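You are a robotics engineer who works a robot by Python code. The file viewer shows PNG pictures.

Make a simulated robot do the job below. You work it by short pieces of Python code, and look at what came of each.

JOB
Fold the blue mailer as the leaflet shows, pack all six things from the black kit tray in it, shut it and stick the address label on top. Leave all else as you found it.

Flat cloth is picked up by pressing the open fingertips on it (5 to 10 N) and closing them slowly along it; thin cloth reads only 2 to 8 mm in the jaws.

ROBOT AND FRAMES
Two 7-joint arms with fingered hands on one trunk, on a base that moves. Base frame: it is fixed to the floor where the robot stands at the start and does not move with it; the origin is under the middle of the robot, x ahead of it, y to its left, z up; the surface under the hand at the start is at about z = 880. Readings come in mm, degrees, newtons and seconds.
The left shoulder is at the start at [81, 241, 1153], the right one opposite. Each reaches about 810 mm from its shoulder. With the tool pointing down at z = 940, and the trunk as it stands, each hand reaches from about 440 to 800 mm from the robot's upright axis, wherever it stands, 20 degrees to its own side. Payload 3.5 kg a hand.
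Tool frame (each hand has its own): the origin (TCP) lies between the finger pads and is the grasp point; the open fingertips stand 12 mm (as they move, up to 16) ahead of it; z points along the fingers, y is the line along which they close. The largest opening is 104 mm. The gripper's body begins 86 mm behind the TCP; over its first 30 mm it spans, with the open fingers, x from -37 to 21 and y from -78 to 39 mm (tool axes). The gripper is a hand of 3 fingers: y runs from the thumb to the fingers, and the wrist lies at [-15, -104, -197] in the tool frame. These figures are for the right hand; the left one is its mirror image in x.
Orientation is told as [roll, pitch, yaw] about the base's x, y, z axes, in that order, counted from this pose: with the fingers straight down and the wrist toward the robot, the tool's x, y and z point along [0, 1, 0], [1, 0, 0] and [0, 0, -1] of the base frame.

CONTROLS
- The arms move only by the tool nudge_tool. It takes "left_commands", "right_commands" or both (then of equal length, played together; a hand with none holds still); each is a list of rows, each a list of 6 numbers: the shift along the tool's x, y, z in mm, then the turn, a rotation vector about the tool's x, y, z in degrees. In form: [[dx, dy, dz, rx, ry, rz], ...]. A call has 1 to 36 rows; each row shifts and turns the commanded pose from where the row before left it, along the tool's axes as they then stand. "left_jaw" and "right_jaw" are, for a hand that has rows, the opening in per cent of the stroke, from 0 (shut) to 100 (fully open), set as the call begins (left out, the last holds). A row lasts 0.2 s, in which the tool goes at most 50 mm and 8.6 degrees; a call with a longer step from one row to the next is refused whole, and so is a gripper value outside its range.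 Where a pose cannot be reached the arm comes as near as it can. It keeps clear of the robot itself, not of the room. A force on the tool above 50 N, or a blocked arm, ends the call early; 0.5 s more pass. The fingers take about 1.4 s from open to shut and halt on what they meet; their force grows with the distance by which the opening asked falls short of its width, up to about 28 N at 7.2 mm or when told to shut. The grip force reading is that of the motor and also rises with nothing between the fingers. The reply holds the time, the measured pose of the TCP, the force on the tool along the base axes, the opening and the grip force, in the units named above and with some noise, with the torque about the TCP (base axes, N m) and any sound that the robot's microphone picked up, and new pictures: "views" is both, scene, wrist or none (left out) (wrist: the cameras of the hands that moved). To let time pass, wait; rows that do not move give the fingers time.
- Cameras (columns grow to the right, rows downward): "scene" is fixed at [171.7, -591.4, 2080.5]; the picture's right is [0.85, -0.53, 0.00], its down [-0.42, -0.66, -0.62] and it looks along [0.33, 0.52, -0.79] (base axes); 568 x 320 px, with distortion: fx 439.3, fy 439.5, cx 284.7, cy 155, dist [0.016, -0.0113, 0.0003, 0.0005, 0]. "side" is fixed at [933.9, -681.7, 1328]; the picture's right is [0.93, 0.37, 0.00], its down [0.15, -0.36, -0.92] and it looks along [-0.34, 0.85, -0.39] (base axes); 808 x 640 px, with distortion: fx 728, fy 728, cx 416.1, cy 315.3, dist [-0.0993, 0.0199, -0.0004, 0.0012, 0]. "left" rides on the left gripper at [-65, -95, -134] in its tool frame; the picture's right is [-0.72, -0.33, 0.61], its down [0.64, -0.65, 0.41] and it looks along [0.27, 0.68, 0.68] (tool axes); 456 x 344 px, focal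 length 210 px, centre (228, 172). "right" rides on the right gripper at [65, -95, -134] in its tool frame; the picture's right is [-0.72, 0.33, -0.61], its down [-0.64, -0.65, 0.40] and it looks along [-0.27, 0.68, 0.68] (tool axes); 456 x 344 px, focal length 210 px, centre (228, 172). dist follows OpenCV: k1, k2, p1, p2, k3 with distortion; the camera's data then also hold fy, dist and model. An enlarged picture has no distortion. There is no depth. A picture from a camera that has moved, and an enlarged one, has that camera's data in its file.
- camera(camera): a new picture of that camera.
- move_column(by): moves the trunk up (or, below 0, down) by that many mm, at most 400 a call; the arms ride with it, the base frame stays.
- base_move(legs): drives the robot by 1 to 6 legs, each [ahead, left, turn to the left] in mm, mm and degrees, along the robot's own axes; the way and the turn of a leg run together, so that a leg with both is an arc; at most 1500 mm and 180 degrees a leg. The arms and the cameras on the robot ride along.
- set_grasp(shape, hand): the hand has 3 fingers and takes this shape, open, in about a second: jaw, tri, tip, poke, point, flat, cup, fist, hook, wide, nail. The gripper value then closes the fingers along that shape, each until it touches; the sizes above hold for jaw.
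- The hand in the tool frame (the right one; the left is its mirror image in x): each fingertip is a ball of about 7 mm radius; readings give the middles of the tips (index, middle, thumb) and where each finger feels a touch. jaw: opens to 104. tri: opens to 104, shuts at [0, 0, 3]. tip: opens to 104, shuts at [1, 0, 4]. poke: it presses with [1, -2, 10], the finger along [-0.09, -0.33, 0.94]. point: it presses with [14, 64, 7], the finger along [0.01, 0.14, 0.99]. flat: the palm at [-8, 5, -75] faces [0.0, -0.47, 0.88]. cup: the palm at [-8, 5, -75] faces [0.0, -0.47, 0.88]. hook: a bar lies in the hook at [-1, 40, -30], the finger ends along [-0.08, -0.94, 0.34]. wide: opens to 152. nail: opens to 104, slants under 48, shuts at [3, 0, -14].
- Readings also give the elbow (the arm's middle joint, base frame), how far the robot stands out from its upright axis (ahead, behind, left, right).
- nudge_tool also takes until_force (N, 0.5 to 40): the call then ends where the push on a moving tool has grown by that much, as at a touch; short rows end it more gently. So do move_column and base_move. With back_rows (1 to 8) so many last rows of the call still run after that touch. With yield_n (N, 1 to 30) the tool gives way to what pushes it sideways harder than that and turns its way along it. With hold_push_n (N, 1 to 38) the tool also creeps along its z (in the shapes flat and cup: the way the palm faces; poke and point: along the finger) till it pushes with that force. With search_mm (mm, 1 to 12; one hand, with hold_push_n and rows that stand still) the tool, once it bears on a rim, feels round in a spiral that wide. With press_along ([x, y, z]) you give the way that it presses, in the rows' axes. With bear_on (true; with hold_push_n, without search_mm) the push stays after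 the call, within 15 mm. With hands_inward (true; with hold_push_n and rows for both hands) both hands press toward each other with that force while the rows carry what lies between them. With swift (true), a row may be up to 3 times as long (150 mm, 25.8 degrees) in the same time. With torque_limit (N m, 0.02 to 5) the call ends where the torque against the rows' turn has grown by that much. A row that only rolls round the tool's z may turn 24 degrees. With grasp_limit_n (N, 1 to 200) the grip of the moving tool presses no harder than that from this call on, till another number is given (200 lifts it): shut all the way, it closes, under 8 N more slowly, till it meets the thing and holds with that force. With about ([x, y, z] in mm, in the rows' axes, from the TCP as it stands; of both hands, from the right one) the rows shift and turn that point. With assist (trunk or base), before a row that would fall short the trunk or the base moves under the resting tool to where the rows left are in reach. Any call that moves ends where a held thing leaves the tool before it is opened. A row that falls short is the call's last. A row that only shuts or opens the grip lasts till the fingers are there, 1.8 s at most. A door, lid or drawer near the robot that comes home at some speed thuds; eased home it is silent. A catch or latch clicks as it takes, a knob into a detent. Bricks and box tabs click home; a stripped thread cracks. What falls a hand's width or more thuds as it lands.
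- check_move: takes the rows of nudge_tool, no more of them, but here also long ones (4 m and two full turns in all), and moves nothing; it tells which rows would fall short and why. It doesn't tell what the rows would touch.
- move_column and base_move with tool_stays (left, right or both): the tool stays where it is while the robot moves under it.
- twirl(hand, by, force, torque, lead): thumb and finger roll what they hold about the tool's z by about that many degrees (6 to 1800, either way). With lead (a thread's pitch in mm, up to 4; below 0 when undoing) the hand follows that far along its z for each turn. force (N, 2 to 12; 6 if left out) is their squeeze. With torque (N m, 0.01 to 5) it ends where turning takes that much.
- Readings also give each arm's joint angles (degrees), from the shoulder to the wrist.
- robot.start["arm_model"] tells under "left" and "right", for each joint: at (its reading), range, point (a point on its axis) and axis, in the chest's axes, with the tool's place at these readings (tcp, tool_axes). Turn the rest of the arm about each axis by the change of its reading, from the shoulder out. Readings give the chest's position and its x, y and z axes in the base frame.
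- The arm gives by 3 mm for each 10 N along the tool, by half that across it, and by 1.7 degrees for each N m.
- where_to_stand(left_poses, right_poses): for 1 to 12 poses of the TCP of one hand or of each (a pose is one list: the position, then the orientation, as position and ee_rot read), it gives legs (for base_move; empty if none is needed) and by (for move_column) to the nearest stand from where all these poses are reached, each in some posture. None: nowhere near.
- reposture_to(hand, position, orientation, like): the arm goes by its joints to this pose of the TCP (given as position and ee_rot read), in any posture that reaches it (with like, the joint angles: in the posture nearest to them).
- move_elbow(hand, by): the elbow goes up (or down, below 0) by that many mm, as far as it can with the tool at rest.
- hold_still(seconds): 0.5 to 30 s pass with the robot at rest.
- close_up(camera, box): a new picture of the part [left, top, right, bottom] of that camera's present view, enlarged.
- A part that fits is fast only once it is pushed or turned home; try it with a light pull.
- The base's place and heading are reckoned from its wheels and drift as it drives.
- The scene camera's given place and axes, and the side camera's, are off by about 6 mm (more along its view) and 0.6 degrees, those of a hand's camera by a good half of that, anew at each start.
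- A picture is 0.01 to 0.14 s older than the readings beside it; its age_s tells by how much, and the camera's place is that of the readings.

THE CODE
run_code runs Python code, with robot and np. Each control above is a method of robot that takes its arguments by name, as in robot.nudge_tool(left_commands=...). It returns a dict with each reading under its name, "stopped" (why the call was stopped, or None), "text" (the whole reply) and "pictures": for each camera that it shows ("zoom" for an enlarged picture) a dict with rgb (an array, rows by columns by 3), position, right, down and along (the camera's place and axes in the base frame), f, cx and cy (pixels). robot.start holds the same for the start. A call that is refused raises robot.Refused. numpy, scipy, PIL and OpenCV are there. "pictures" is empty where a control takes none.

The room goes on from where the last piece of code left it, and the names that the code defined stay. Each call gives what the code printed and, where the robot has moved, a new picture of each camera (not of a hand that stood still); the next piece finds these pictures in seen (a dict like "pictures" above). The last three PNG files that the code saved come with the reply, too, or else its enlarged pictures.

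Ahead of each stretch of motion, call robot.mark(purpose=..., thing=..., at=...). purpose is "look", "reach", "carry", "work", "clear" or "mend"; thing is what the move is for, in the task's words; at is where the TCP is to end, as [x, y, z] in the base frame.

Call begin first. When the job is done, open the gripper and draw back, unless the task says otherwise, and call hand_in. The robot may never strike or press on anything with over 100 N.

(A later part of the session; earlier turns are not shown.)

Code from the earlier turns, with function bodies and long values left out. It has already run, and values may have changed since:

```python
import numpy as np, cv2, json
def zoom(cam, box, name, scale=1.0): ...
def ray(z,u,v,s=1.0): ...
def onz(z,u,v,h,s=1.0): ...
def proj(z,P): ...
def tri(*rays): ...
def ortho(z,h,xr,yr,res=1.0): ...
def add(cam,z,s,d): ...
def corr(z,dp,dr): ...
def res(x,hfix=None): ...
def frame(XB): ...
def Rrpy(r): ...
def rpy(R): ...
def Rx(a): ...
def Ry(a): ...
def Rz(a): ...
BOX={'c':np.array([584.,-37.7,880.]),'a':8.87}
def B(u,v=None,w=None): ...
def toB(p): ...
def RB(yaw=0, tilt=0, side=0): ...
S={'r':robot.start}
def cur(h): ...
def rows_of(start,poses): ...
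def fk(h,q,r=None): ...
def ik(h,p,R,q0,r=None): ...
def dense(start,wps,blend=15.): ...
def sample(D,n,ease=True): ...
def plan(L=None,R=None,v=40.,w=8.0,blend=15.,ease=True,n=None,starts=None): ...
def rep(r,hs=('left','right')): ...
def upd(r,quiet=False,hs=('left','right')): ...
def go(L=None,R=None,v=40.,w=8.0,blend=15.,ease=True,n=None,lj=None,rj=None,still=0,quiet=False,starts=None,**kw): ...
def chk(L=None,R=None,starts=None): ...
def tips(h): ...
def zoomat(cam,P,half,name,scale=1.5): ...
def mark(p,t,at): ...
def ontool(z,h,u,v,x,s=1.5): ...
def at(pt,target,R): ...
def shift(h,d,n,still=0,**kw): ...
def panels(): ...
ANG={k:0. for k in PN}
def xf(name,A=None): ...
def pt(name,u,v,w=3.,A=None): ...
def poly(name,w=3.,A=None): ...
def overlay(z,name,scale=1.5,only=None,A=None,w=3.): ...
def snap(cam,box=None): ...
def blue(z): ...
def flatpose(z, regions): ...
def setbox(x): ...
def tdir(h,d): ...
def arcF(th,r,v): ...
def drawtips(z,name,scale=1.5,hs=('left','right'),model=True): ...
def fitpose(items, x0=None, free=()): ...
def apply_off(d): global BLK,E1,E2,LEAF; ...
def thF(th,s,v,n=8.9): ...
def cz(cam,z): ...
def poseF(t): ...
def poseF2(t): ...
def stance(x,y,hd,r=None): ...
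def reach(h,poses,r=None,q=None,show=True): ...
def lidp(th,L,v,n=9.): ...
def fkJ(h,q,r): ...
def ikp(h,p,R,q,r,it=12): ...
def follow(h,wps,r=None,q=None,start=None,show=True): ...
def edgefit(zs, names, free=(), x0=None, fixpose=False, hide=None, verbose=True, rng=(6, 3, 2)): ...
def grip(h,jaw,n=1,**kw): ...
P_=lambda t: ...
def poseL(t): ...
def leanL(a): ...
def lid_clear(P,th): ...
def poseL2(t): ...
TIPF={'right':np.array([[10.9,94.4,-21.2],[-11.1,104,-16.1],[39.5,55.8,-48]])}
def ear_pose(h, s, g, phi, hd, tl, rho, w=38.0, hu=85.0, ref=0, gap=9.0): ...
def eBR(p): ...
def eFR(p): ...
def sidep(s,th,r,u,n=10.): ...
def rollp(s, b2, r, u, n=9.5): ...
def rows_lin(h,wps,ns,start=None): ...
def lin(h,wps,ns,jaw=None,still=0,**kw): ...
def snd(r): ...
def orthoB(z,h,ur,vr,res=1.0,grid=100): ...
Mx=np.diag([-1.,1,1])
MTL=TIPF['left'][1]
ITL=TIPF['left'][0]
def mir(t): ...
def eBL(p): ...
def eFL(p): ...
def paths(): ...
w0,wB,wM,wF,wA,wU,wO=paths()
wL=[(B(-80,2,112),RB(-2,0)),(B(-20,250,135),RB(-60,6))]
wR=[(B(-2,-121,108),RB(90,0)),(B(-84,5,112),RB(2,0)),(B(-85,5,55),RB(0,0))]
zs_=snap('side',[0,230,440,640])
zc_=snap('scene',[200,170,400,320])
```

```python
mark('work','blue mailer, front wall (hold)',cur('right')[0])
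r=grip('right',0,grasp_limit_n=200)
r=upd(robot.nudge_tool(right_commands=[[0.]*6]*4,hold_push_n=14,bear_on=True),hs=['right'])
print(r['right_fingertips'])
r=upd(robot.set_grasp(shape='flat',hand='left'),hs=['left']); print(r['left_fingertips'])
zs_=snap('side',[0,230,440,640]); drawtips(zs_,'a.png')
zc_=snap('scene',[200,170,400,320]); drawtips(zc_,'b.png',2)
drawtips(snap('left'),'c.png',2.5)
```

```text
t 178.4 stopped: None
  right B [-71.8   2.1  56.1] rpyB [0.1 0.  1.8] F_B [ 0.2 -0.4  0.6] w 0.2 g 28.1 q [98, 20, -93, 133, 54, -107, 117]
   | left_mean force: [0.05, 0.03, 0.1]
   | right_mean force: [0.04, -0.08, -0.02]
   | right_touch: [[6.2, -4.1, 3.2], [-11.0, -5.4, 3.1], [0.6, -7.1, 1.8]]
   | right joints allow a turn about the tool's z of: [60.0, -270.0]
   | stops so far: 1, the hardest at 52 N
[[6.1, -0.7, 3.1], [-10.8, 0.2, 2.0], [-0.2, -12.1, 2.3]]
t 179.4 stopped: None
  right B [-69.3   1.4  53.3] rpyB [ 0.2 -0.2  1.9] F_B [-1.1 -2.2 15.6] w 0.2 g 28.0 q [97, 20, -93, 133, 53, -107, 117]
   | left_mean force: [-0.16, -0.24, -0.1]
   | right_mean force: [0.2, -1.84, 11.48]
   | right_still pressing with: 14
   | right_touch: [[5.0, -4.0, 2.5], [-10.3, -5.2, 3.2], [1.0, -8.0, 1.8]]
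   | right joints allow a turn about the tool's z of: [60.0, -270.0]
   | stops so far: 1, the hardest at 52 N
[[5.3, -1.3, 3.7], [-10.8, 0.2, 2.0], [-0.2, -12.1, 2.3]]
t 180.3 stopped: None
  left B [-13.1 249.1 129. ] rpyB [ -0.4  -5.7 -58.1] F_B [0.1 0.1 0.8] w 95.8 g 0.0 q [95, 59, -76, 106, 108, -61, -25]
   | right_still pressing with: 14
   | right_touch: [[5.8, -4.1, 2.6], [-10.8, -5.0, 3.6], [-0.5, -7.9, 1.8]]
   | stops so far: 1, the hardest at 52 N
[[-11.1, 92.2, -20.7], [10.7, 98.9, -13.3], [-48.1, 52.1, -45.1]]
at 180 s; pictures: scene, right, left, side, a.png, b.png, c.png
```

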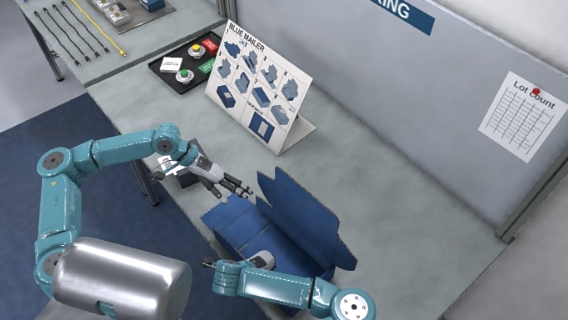

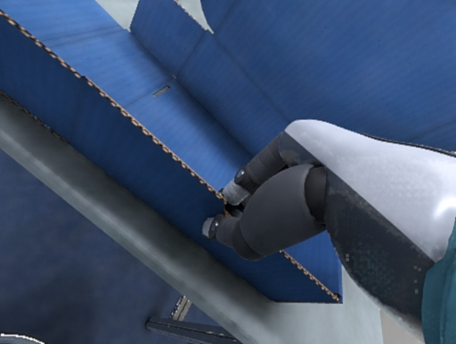

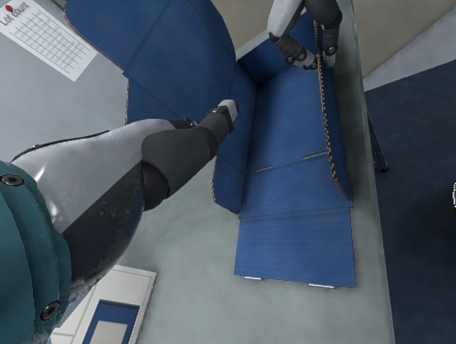

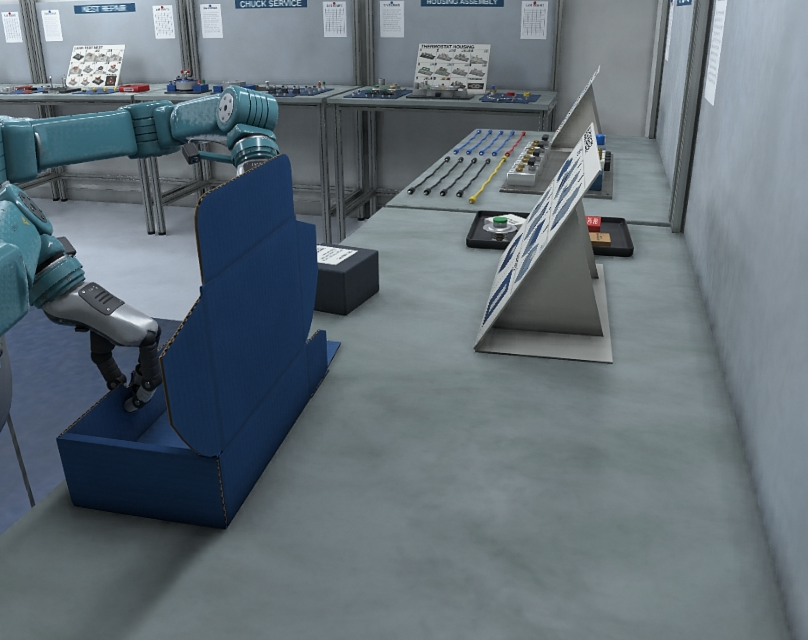

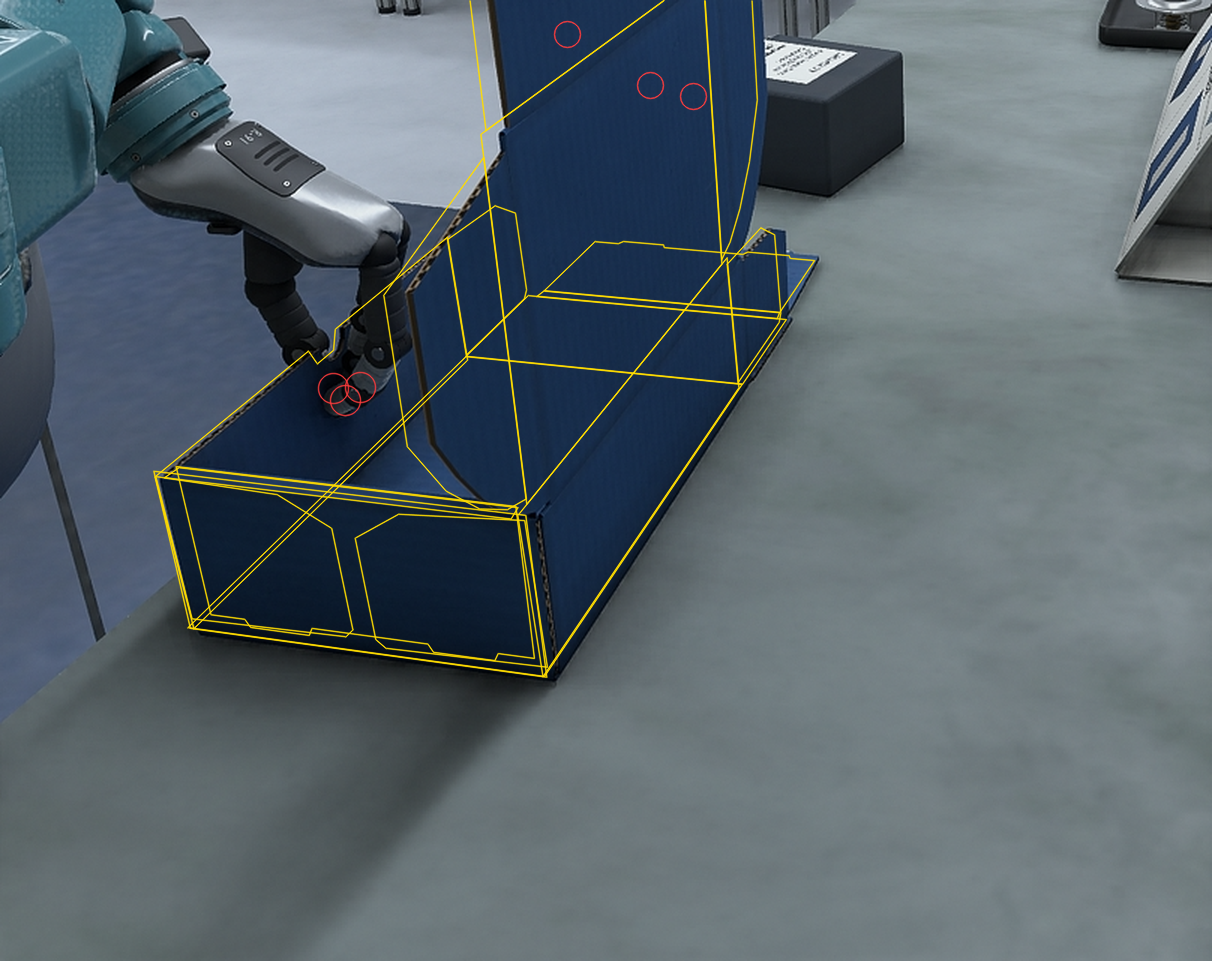

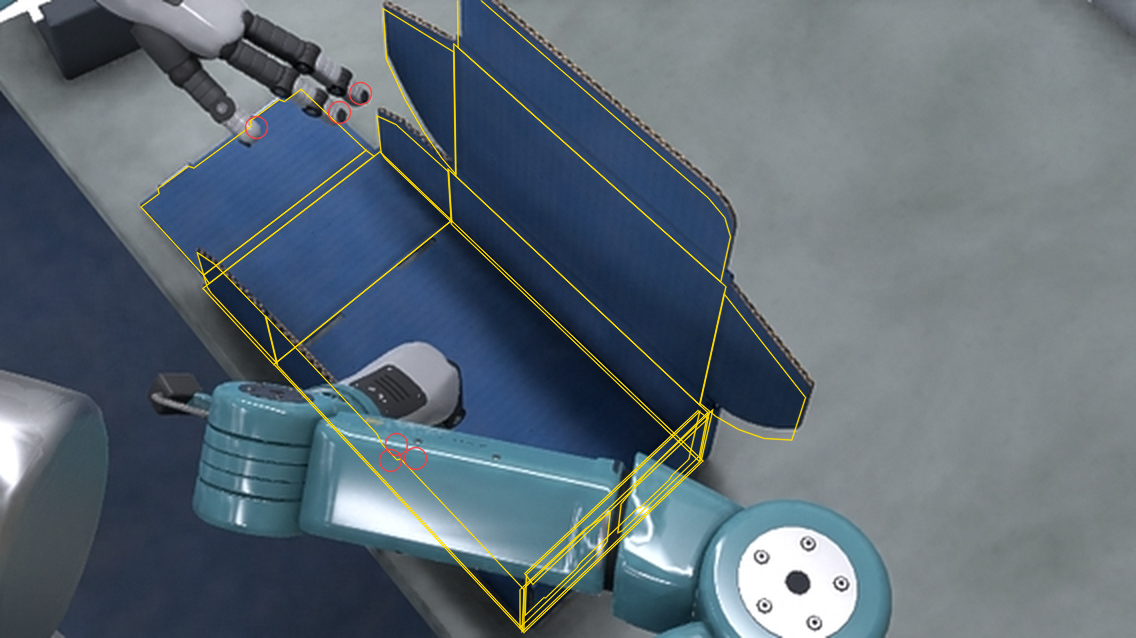

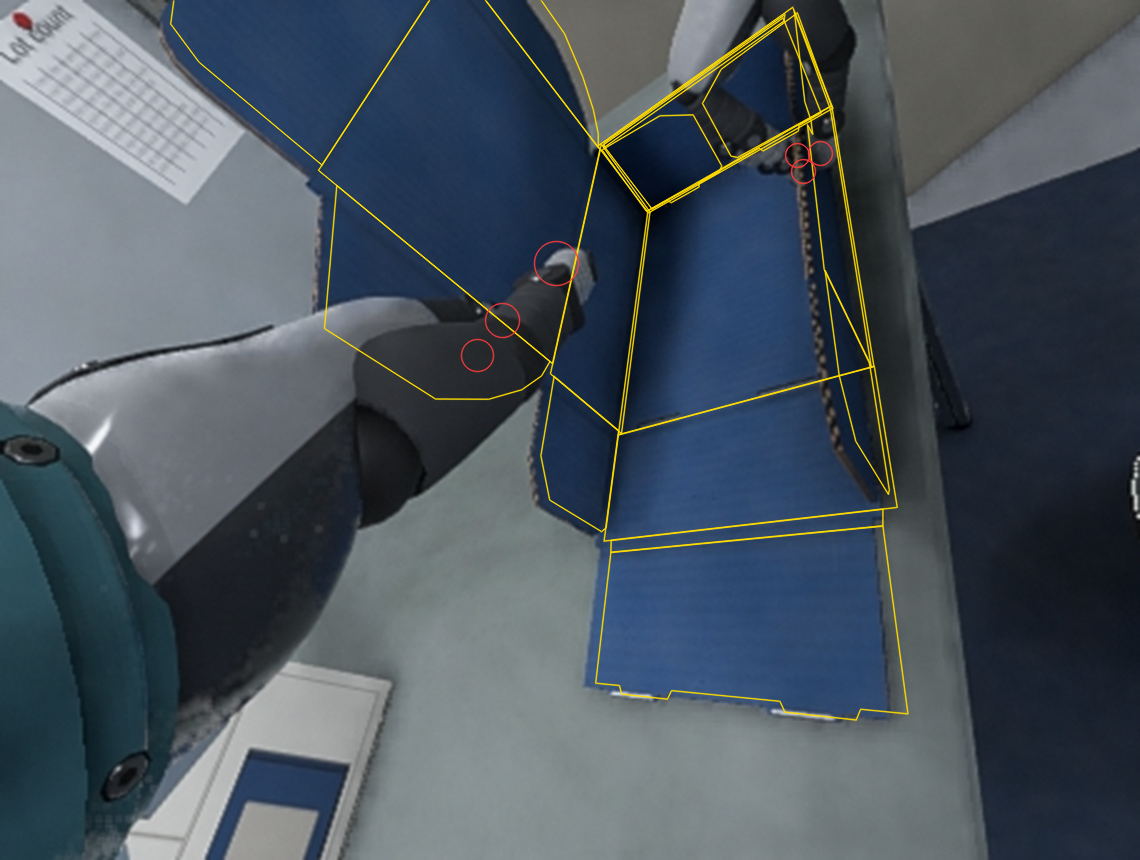

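```python
c=B(5.5,0,0); setbox([c[0],c[1],11.4]); ANG['back']=90.5; ANG['front']=90
wB=[at(ITL,B(72,234,98),RB(-68,10)),at(ITL,B(108,228,48),RB(-72,12)),at(ITL,B(101,184,39),RB(-72,12))]+[eBL(p) for p in range(0,151,10)]
follow('left',wB[:3]+wB[3::5])
mark('reach','blue mailer, back left ear',wB[2][0])
r=go(L=wB[:3],v=36,blend=8,quiet=True)
mark('work','blue mailer, back left ear',wB[-1][0])
r=go(L=wB[3:],v=22,blend=3,still=1)
ANG['eBL']=140
drawtips(snap('side',[0,230,440,640]),'a.png')
zc_=snap('scene',[170,150,370,320]); drawtips(zc_,'b.png',2)
drawtips(snap('right'),'c.png',2.5)
```

```text
box [463.06, -148.9, 11.4]
   left [84, 50, -71, 72, 120, -69, -64] err 0.0 margin 44 elbowB [-267.  477.  226.]
   left [82, 35, -69, 46, 121, -75, -81] err 0.0 margin 40 elbowB [-216.  425.  203.]
   left [79, 37, -70, 58, 119, -68, -74] err 0.0 margin 45 elbowB [-224.  430.  193.]
   left [78, 38, -70, 62, 118, -66, -72] err 0.0 margin 46 elbowB [-231.  436.  190.]
   left [75, 45, -70, 77, 118, -64, -68] err 0.0 margin 46 elbowB [-261.  462.  188.]
   left [75, 46, -72, 85, 115, -61, -64] err 0.0 margin 49 elbowB [-263.  462.  185.]
   left [76, 41, -74, 86, 112, -57, -58] err 0.0 margin 52 elbowB [-244.  446.  183.]
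t 185.8 stopped: None
  left B [ 18.4 176.6  -1.4] rpyB [  0.4 -12.2 -78.5] F_B [-2.2  3.   1. ] w 0.0 g 0.0 q [78, 42, -77, 86, 114, -56, -60]
   | left_touch: [-, [13.6, 113.0, -16.5], -]
   | right_still pressing with: 14
   | right_touch: [[6.5, -3.8, 3.5], [-11.0, -4.8, 3.5], [-1.2, -8.2, 2.0]]
   | left joints allow a turn about the tool's z of: [130.0, -30.0]
   | stops so far: 1, the hardest at 52 N
at 186 s; pictures: scene, left, side, a.png, b.png, c.png
```

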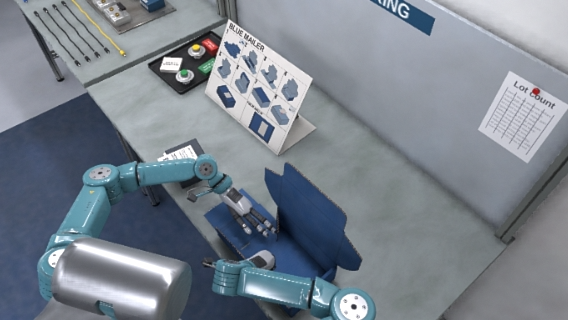

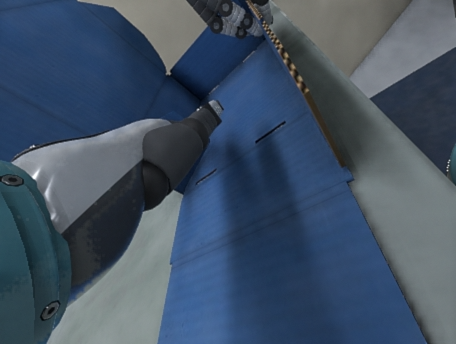

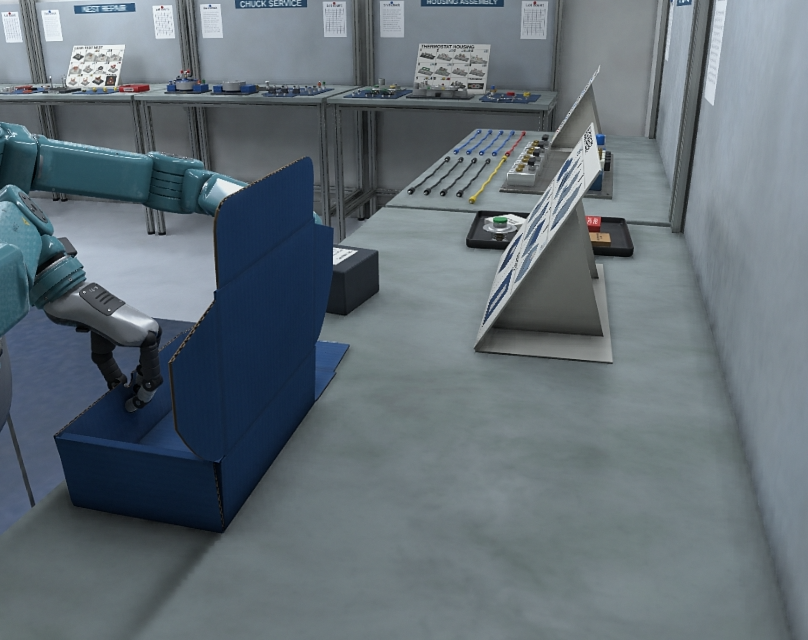

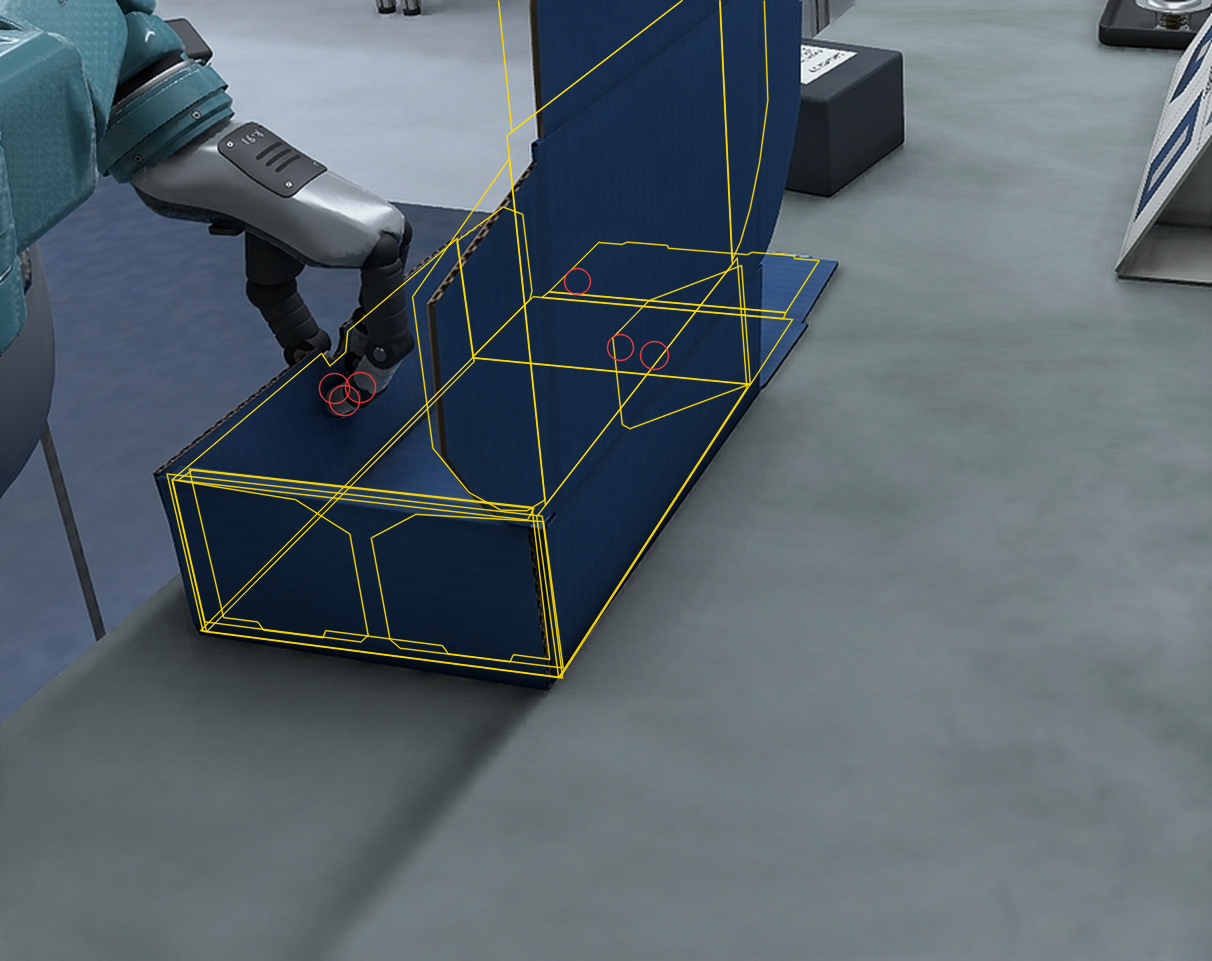

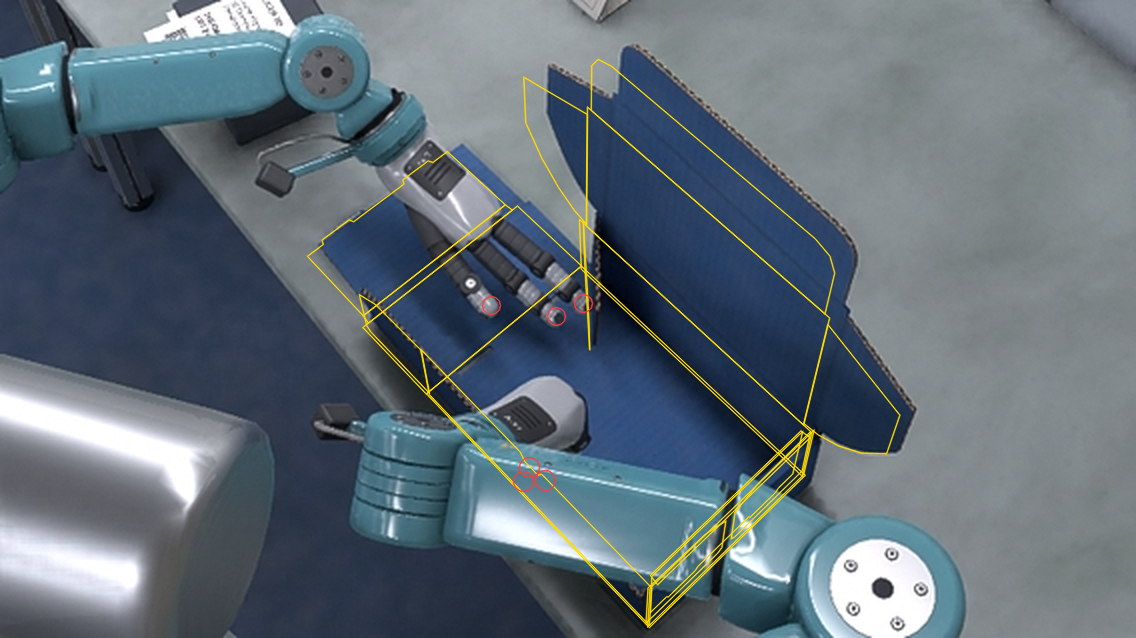

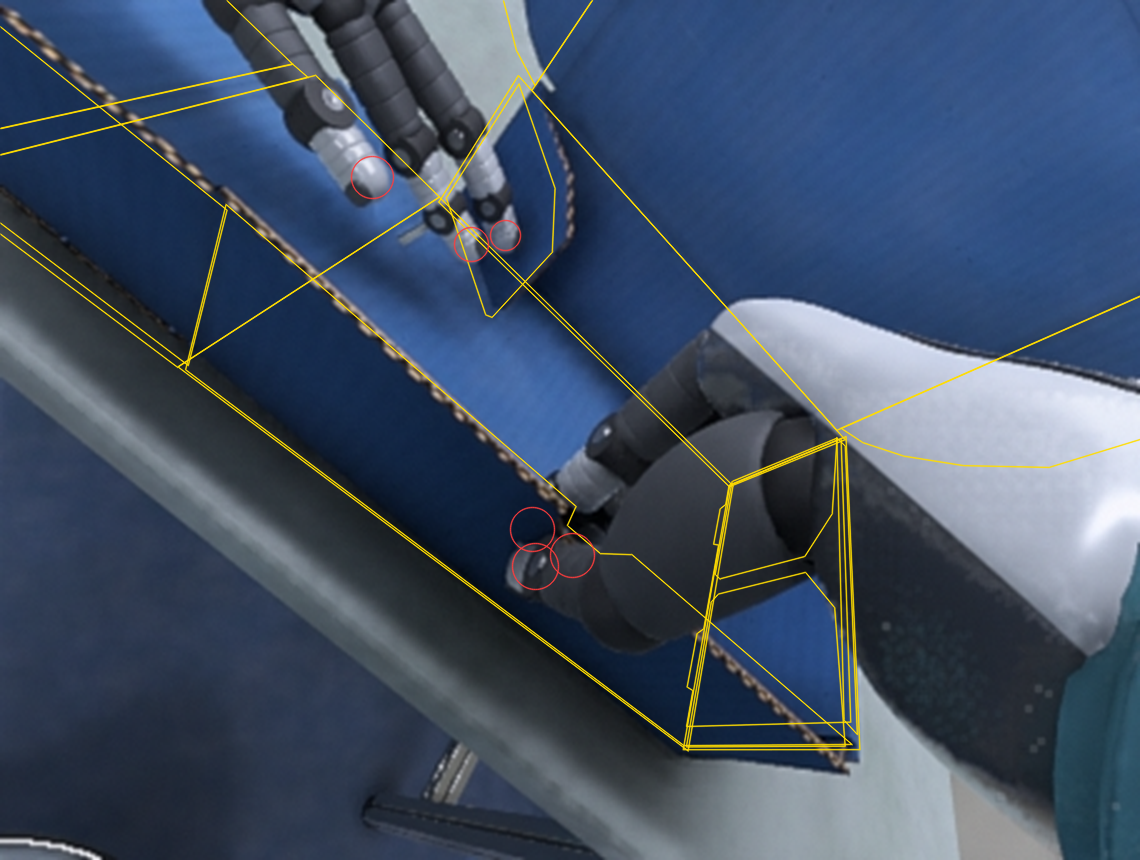

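```python
wM=[eBL(130),eBL(105),at(MTL,B(30,160,39),RB(-78,12)),at(MTL,B(-40,222,39),RB(-70,12)),at(MTL,B(-102,222,38),RB(-66,12)),at(MTL,B(-102,188,38),RB(-66,12))]
mark('reach','blue mailer, front left ear',wM[-1][0])
r=go(L=wM,v=32,blend=5)
ANG['eBL']=93
zs_=snap('side',[0,230,440,640]); drawtips(zs_,'a.png')
zc_=snap('scene',[170,150,370,320]); drawtips(zc_,'b.png',2)
drawtips(snap('right'),'c.png',2.5)
```

```text
t 188.5 stopped: None
  left B [-153.3  271.6   -1.8] rpyB [ -0.5 -11.8 -65.7] F_B [ 0.3  0.  -0.2] w 0.0 g 0.0 q [64, 83, -75, 125, 114, -39, -55]
   | right_still pressing with: 14
   | right_touch: [[5.9, -4.7, 3.2], [-11.4, -5.3, 3.5], [-0.7, -8.0, 1.7]]
   | left joints allow a turn about the tool's z of: [180.0, -20.0]
   | stops so far: 1, the hardest at 52 N
at 188 s; pictures: scene, left, side, a.png, b.png, c.png
```

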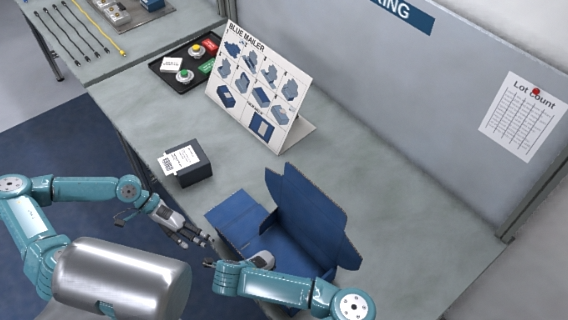

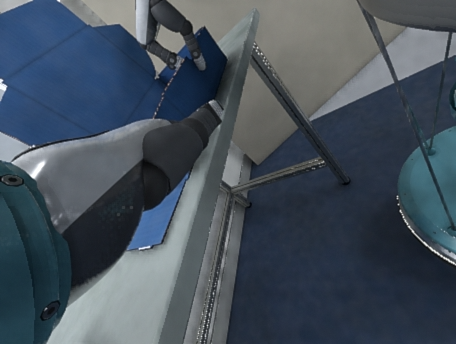

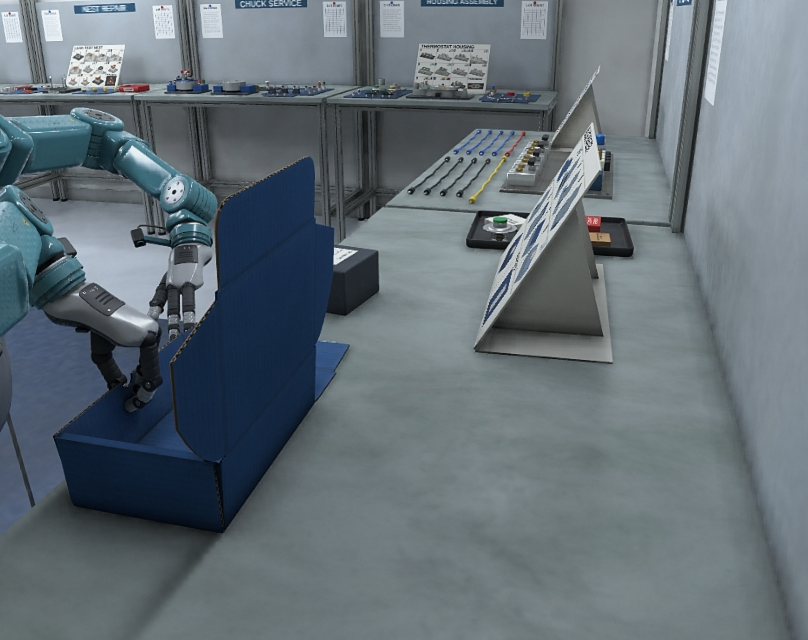

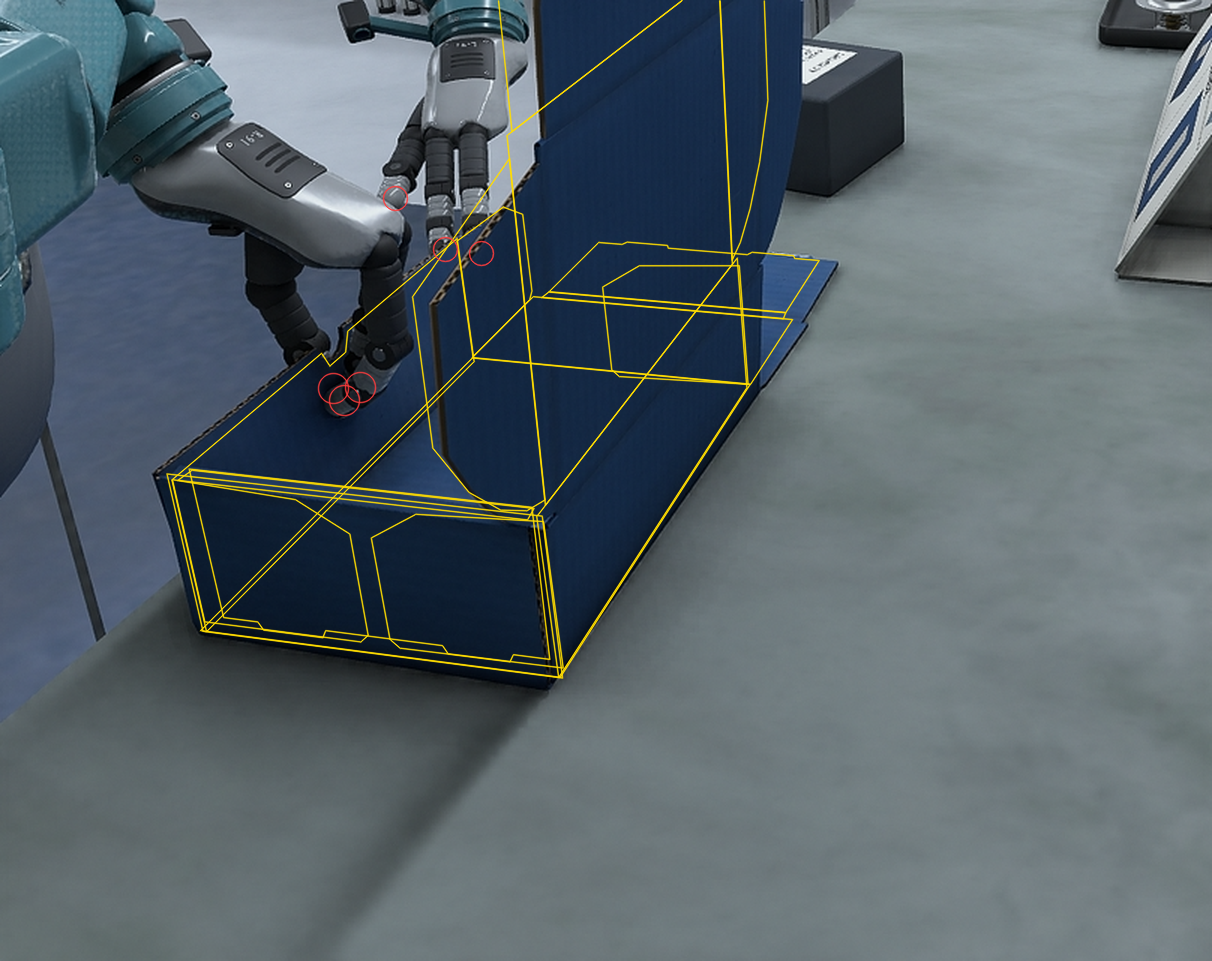

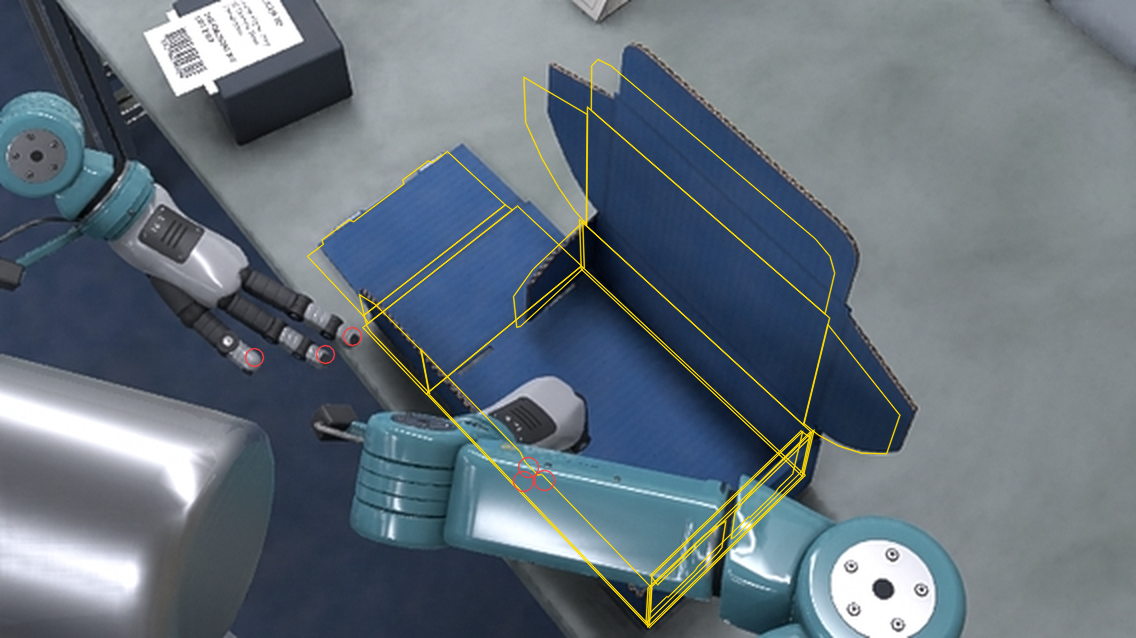

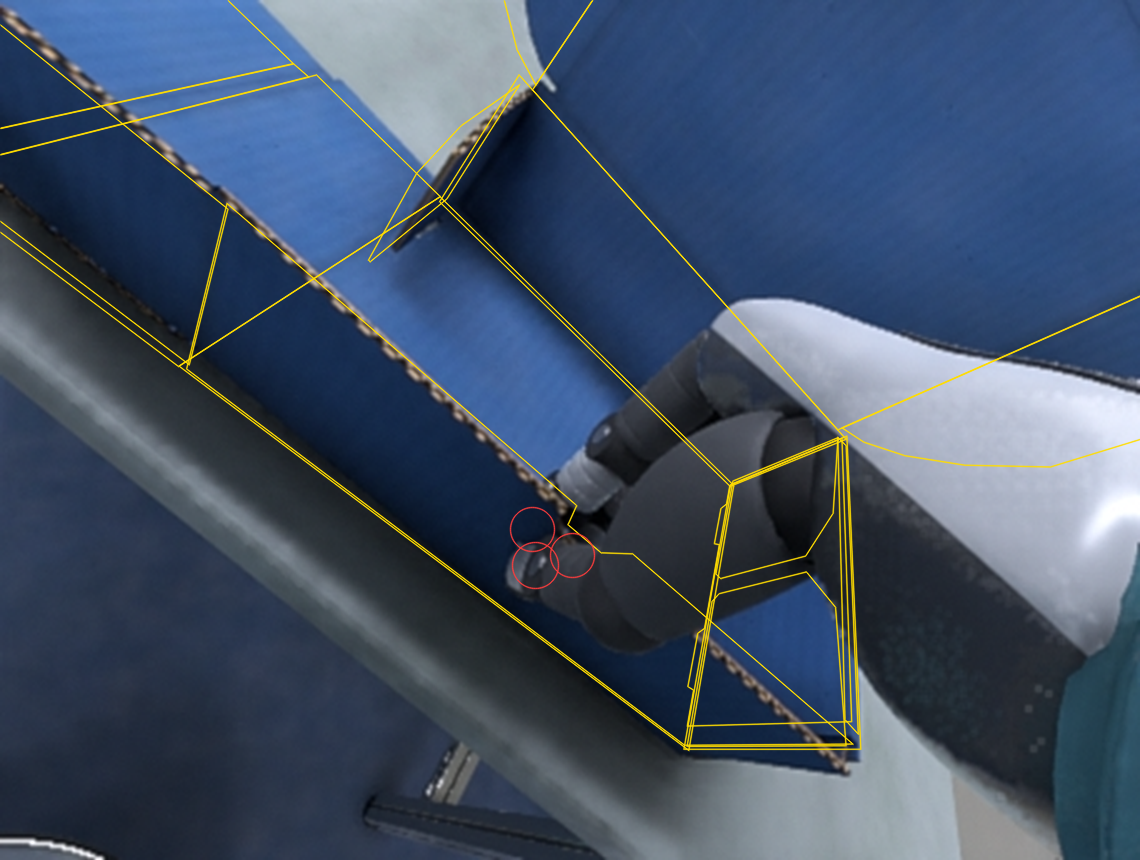

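```python
fitpose([(zs_,1.5,'oR',(-82.7,-124.5,0.),(200,636)),(zs_,1.5,'oR',(82.7,-124.5,0.),(546,688)),(zs_,1.5,'oR',(-82.7,-204,0.),(152,474)),(zs_,1.5,'oR',(82.7,-204,0.),(530,524)),
 (zc_,2,'iL',(-75.3,287),(322,247)),(zc_,2,'iL',(75.3,287),(463,144)),(zc_,2,'wR',(288,-184,1.5),(916,411)),(zc_,2,'wL',(288,184,1.5),(551,65)),(zs_,1.5,'iL',(75.3,287),(837,262))],free=['back'])
wF=[eFL(p) for p in range(0,145,12)]
print(np.round(toB(tips('left'))))
for t in wF[::4]: print(toB(t[0]+TIPF['left']@t[1].T).round().tolist())
mark('work','blue mailer, front left ear',wF[-1][0])
r=go(L=wF,v=20,blend=3,still=1)
ANG['eFL']=140
zc_=snap('scene',[170,150,370,320]); drawtips(zc_,'b.png',2)
drawtips(snap('right'),'c.png',2.5)
```

```text
box [466.29, -150.57, 9.25]
back 87.2
res mm [-1.9 -1.2  1.3  0.8  3.   0.7 -0.8  1.2 -1.7 -1.2 -0.1  1.6 -0.4  0.4  0.5 -0.2 -0.1  2. ]
[[-137.  185.   38.]
 [-112.  183.   39.]
 [-181.  208.   58.]]
[[-118.0, 183.0, 41.0], [-93.0, 182.0, 38.0], [-162.0, 211.0, 59.0]]
[[-69.0, 174.0, 41.0], [-44.0, 171.0, 38.0], [-109.0, 206.0, 59.0]]
[[-43.0, 130.0, 41.0], [-19.0, 125.0, 38.0], [-81.0, 166.0, 59.0]]
[[-49.0, 89.0, 41.0], [-26.0, 80.0, 38.0], [-80.0, 130.0, 59.0]]
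t 191.7 stopped: None
  left B [-41.5 178.4   2.6] rpyB [ -0.3 -12.1 -85.6] F_B [ 4.   3.  -0.4] w 96.1 g 0.0 q [76, 46, -76, 94, 117, -61, -64]
   | left_touch: [[-14.7, 103.4, -25.5], -, [-49.2, 61.8, -48.3]]
   | right_still pressing with: 14
   | right_touch: [[6.3, -4.7, 2.9], [-11.3, -5.7, 3.8], [-0.6, -7.8, 2.1]]
   | left joints allow a turn about the tool's z of: [130.0, -190.0]
   | stops so far: 1, the hardest at 52 N
at 192 s; pictures: scene, left, side, b.png, c.png
```

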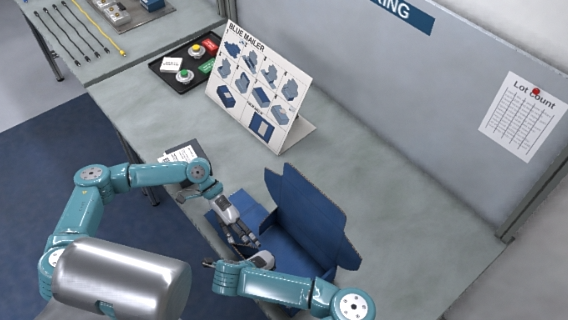

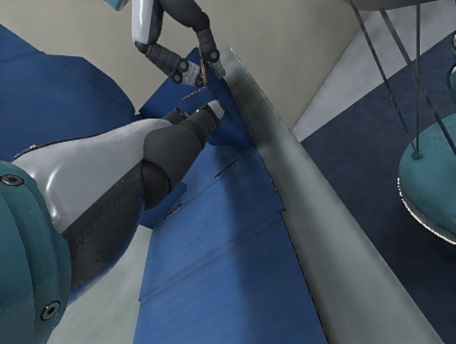

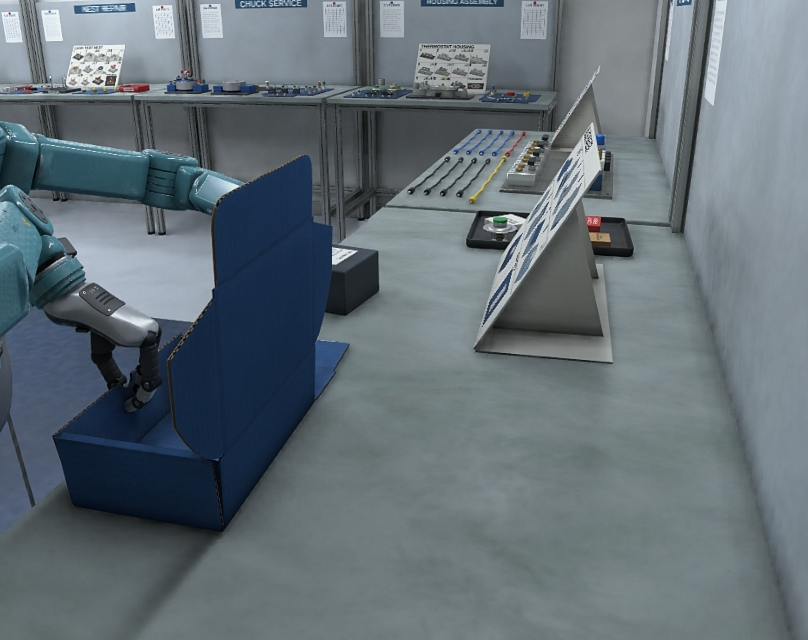

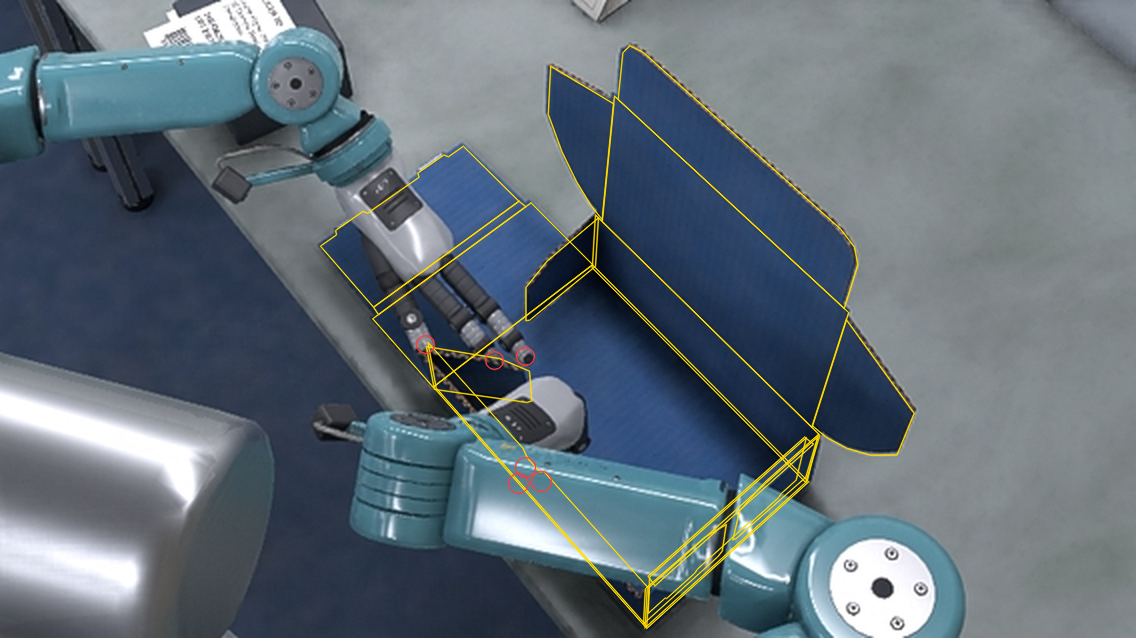

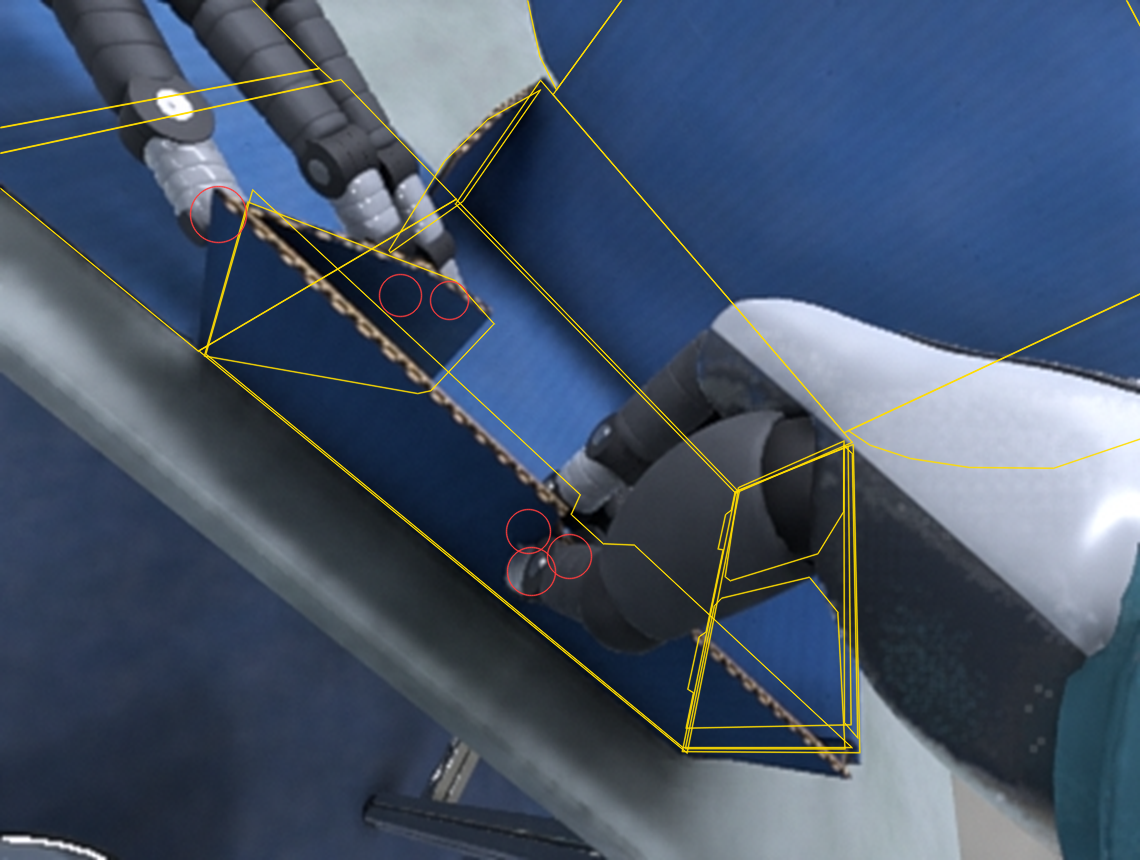

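```python
F0=dict(c=np.array([471.3,-147.9,880.]),a=12.556)
def B0(u,v,w=0): return F0['c']+np.array([u,v,w],float)@Rz(F0['a']).T
# obstacles as oriented boxes: centre, yaw, half sizes
def obox(c1,c2,c3,z0,z1):
    c1,c2,c3=[np.array(x[:2],float) for x in (c1,c2,c3)]; e1=c2-c1; a=np.degrees(np.arctan2(e1[1],e1[0])); n=np.array([-e1[1],e1[0]])/np.linalg.norm(e1); d=(c3-c2)@n
    return dict(c=np.r_[(c1+c2)/2+n*d/2,(z0+z1)/2],a=a,h=np.array([np.linalg.norm(e1)/2,abs(d)/2,(z1-z0)/2]))
OBS={'block':obox(B0(53,389),B0(81,503),B0(-26,530),880,955),'label':obox(B0(32,417),B0(51,491),B0(-61,519),950,957)}
HS=np.array([[-10,-50,-135,40],[-15,-104,-197,50],[-5,10,-85,28],[-3,35,-65,24],[65,-95,-134,22],[15,-20,-85,20],[-12,-78,-165,38]],float)
def dbox(o,P):
    q=np.abs((P-o['c'])@Rz(o['a']))-o['h']; return np.linalg.norm(np.maximum(q,0),axis=-1)+np.minimum(q.max(-1),0)
def clr(h,t,obs=None):
    P=t[0]+(HS[:,:3]*([-1,1,1] if h=='left' else 1))@t[1].T
    return {k:int((dbox(o,P)-HS[:,3]).min()) for k,o in OBS.items() if obs is None or k in obs}, int((P[:,2]-HS[:,3]).min()-880)
Rs=RB(-58,21)
wA=[eFL(120),eFL(96),at(MTL,B(-30,165,40),RB(-74,14)),at(MTL,B(-45,250,36),RB(-64,18)),at(MTL,B(-62,314,24),Rs),at(MTL,B(-62,312,10),Rs),at(MTL,B(-28,250,10.5),Rs)]
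wU=[at(MTL,sidep(1,t,127,-26),RB(-np.interp(t,[0,45,90],[58,64,78]),np.interp(t,[0,30,90],[21,24,20]))) for t in (10,25,45,65,85)]
for t in wA+wU: print(clr('left',t), toB(t[0]+TIPF['left']@t[1].T).round().tolist())
follow('left',wA+wU)
pR0,RR0=cur('right'); Rb=Rz(BOX['a'])
follow('right',[(pR0+Rb@np.array([14,0,43]),Rb@Ry(6)@Rb.T@RR0)]); print(toB(pR0))
```

```text
({'block': 67, 'label': 80}, 47) [[-43.0, 109.0, 41.0], [-19.0, 102.0, 38.0], [-77.0, 148.0, 59.0]]
({'block': 59, 'label': 70}, 47) [[-43.0, 130.0, 41.0], [-19.0, 125.0, 38.0], [-81.0, 166.0, 59.0]]
({'block': 42, 'label': 46}, 46) [[-54.0, 169.0, 43.0], [-30.0, 165.0, 40.0], [-94.0, 203.0, 59.0]]
({'block': 19, 'label': 5}, 37) [[-69.0, 250.0, 38.0], [-45.0, 250.0, 36.0], [-115.0, 278.0, 51.0]]
({'block': 26, 'label': 19}, 20) [[-86.0, 311.0, 25.0], [-62.0, 314.0, 24.0], [-135.0, 335.0, 37.0]]
({'block': 26, 'label': 25}, 6) [[-86.0, 309.0, 11.0], [-62.0, 312.0, 10.0], [-135.0, 333.0, 23.0]]
({'block': 15, 'label': 4}, 7) [[-52.0, 247.0, 12.0], [-28.0, 250.0, 10.0], [-101.0, 271.0, 23.0]]
({'block': 9, 'label': -2}, 9) [[-50.0, 249.0, 15.0], [-26.0, 251.0, 14.0], [-98.0, 274.0, 25.0]]
({'block': 8, 'label': 1}, 39) [[-51.0, 243.0, 47.0], [-26.0, 244.0, 46.0], [-98.0, 269.0, 56.0]]
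({'block': 32, 'label': 37}, 78) [[-51.0, 221.0, 85.0], [-26.0, 221.0, 84.0], [-96.0, 250.0, 95.0]]
({'block': 65, 'label': 76}, 108) [[-50.0, 190.0, 114.0], [-26.0, 187.0, 112.0], [-93.0, 223.0, 124.0]]
({'block': 99, 'label': 103}, 125) [[-50.0, 151.0, 129.0], [-26.0, 146.0, 127.0], [-88.0, 188.0, 140.0]]
   left [76, 50, -76, 96, 116, -58, -62] err 0.0 margin 48 elbowB [-298.  468.  192.]
   left [74, 55, -75, 100, 116, -56, -60] err 0.0 margin 44 elbowB [-321.  481.  196.]
   left [70, 62, -72, 101, 120, -55, -65] err 0.0 margin 43 elbowB [-355.  497.  199.]
   left [57, 74, -63, 100, 131, -51, -77] err 0.0 margin 33 elbowB [-423.  513.  210.]
   left [40, 79, -51, 95, 143, -52, -90] err 0.0 margin 21 elbowB [-457.  516.  216.]
   left [37, 78, -49, 94, 142, -51, -91] err 0.0 margin 22 elbowB [-456.  514.  207.]
   left [46, 72, -57, 100, 131, -44, -78] err 0.0 margin 27 elbowB [-427.  508.  188.]
   left [45, 70, -54, 97, 132, -47, -80] err 0.0 margin 32 elbowB [-423.  506.  182.]
   left [47, 70, -52, 99, 132, -50, -78] err 0.0 margin 32 elbowB [-421.  507.  186.]
   left [53, 70, -52, 103, 129, -52, -70] err 0.0 margin 35 elbowB [-412.  509.  196.]
   left [61, 65, -54, 103, 125, -59, -64] err 0.0 margin 39 elbowB [-381.  503.  195.]
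   left [67, 58, -56, 102, 122, -64, -59] err 0.0 margin 42 elbowB [-345.  490.  191.]
   right [103, 23, -87, 128, 66, -103, 110] err 0.0 margin 12 elbowB [ -47. -279.  294.]
[-80.5   3.4  53.3]
at 192 s; pictures: none, as the robot has not moved
```

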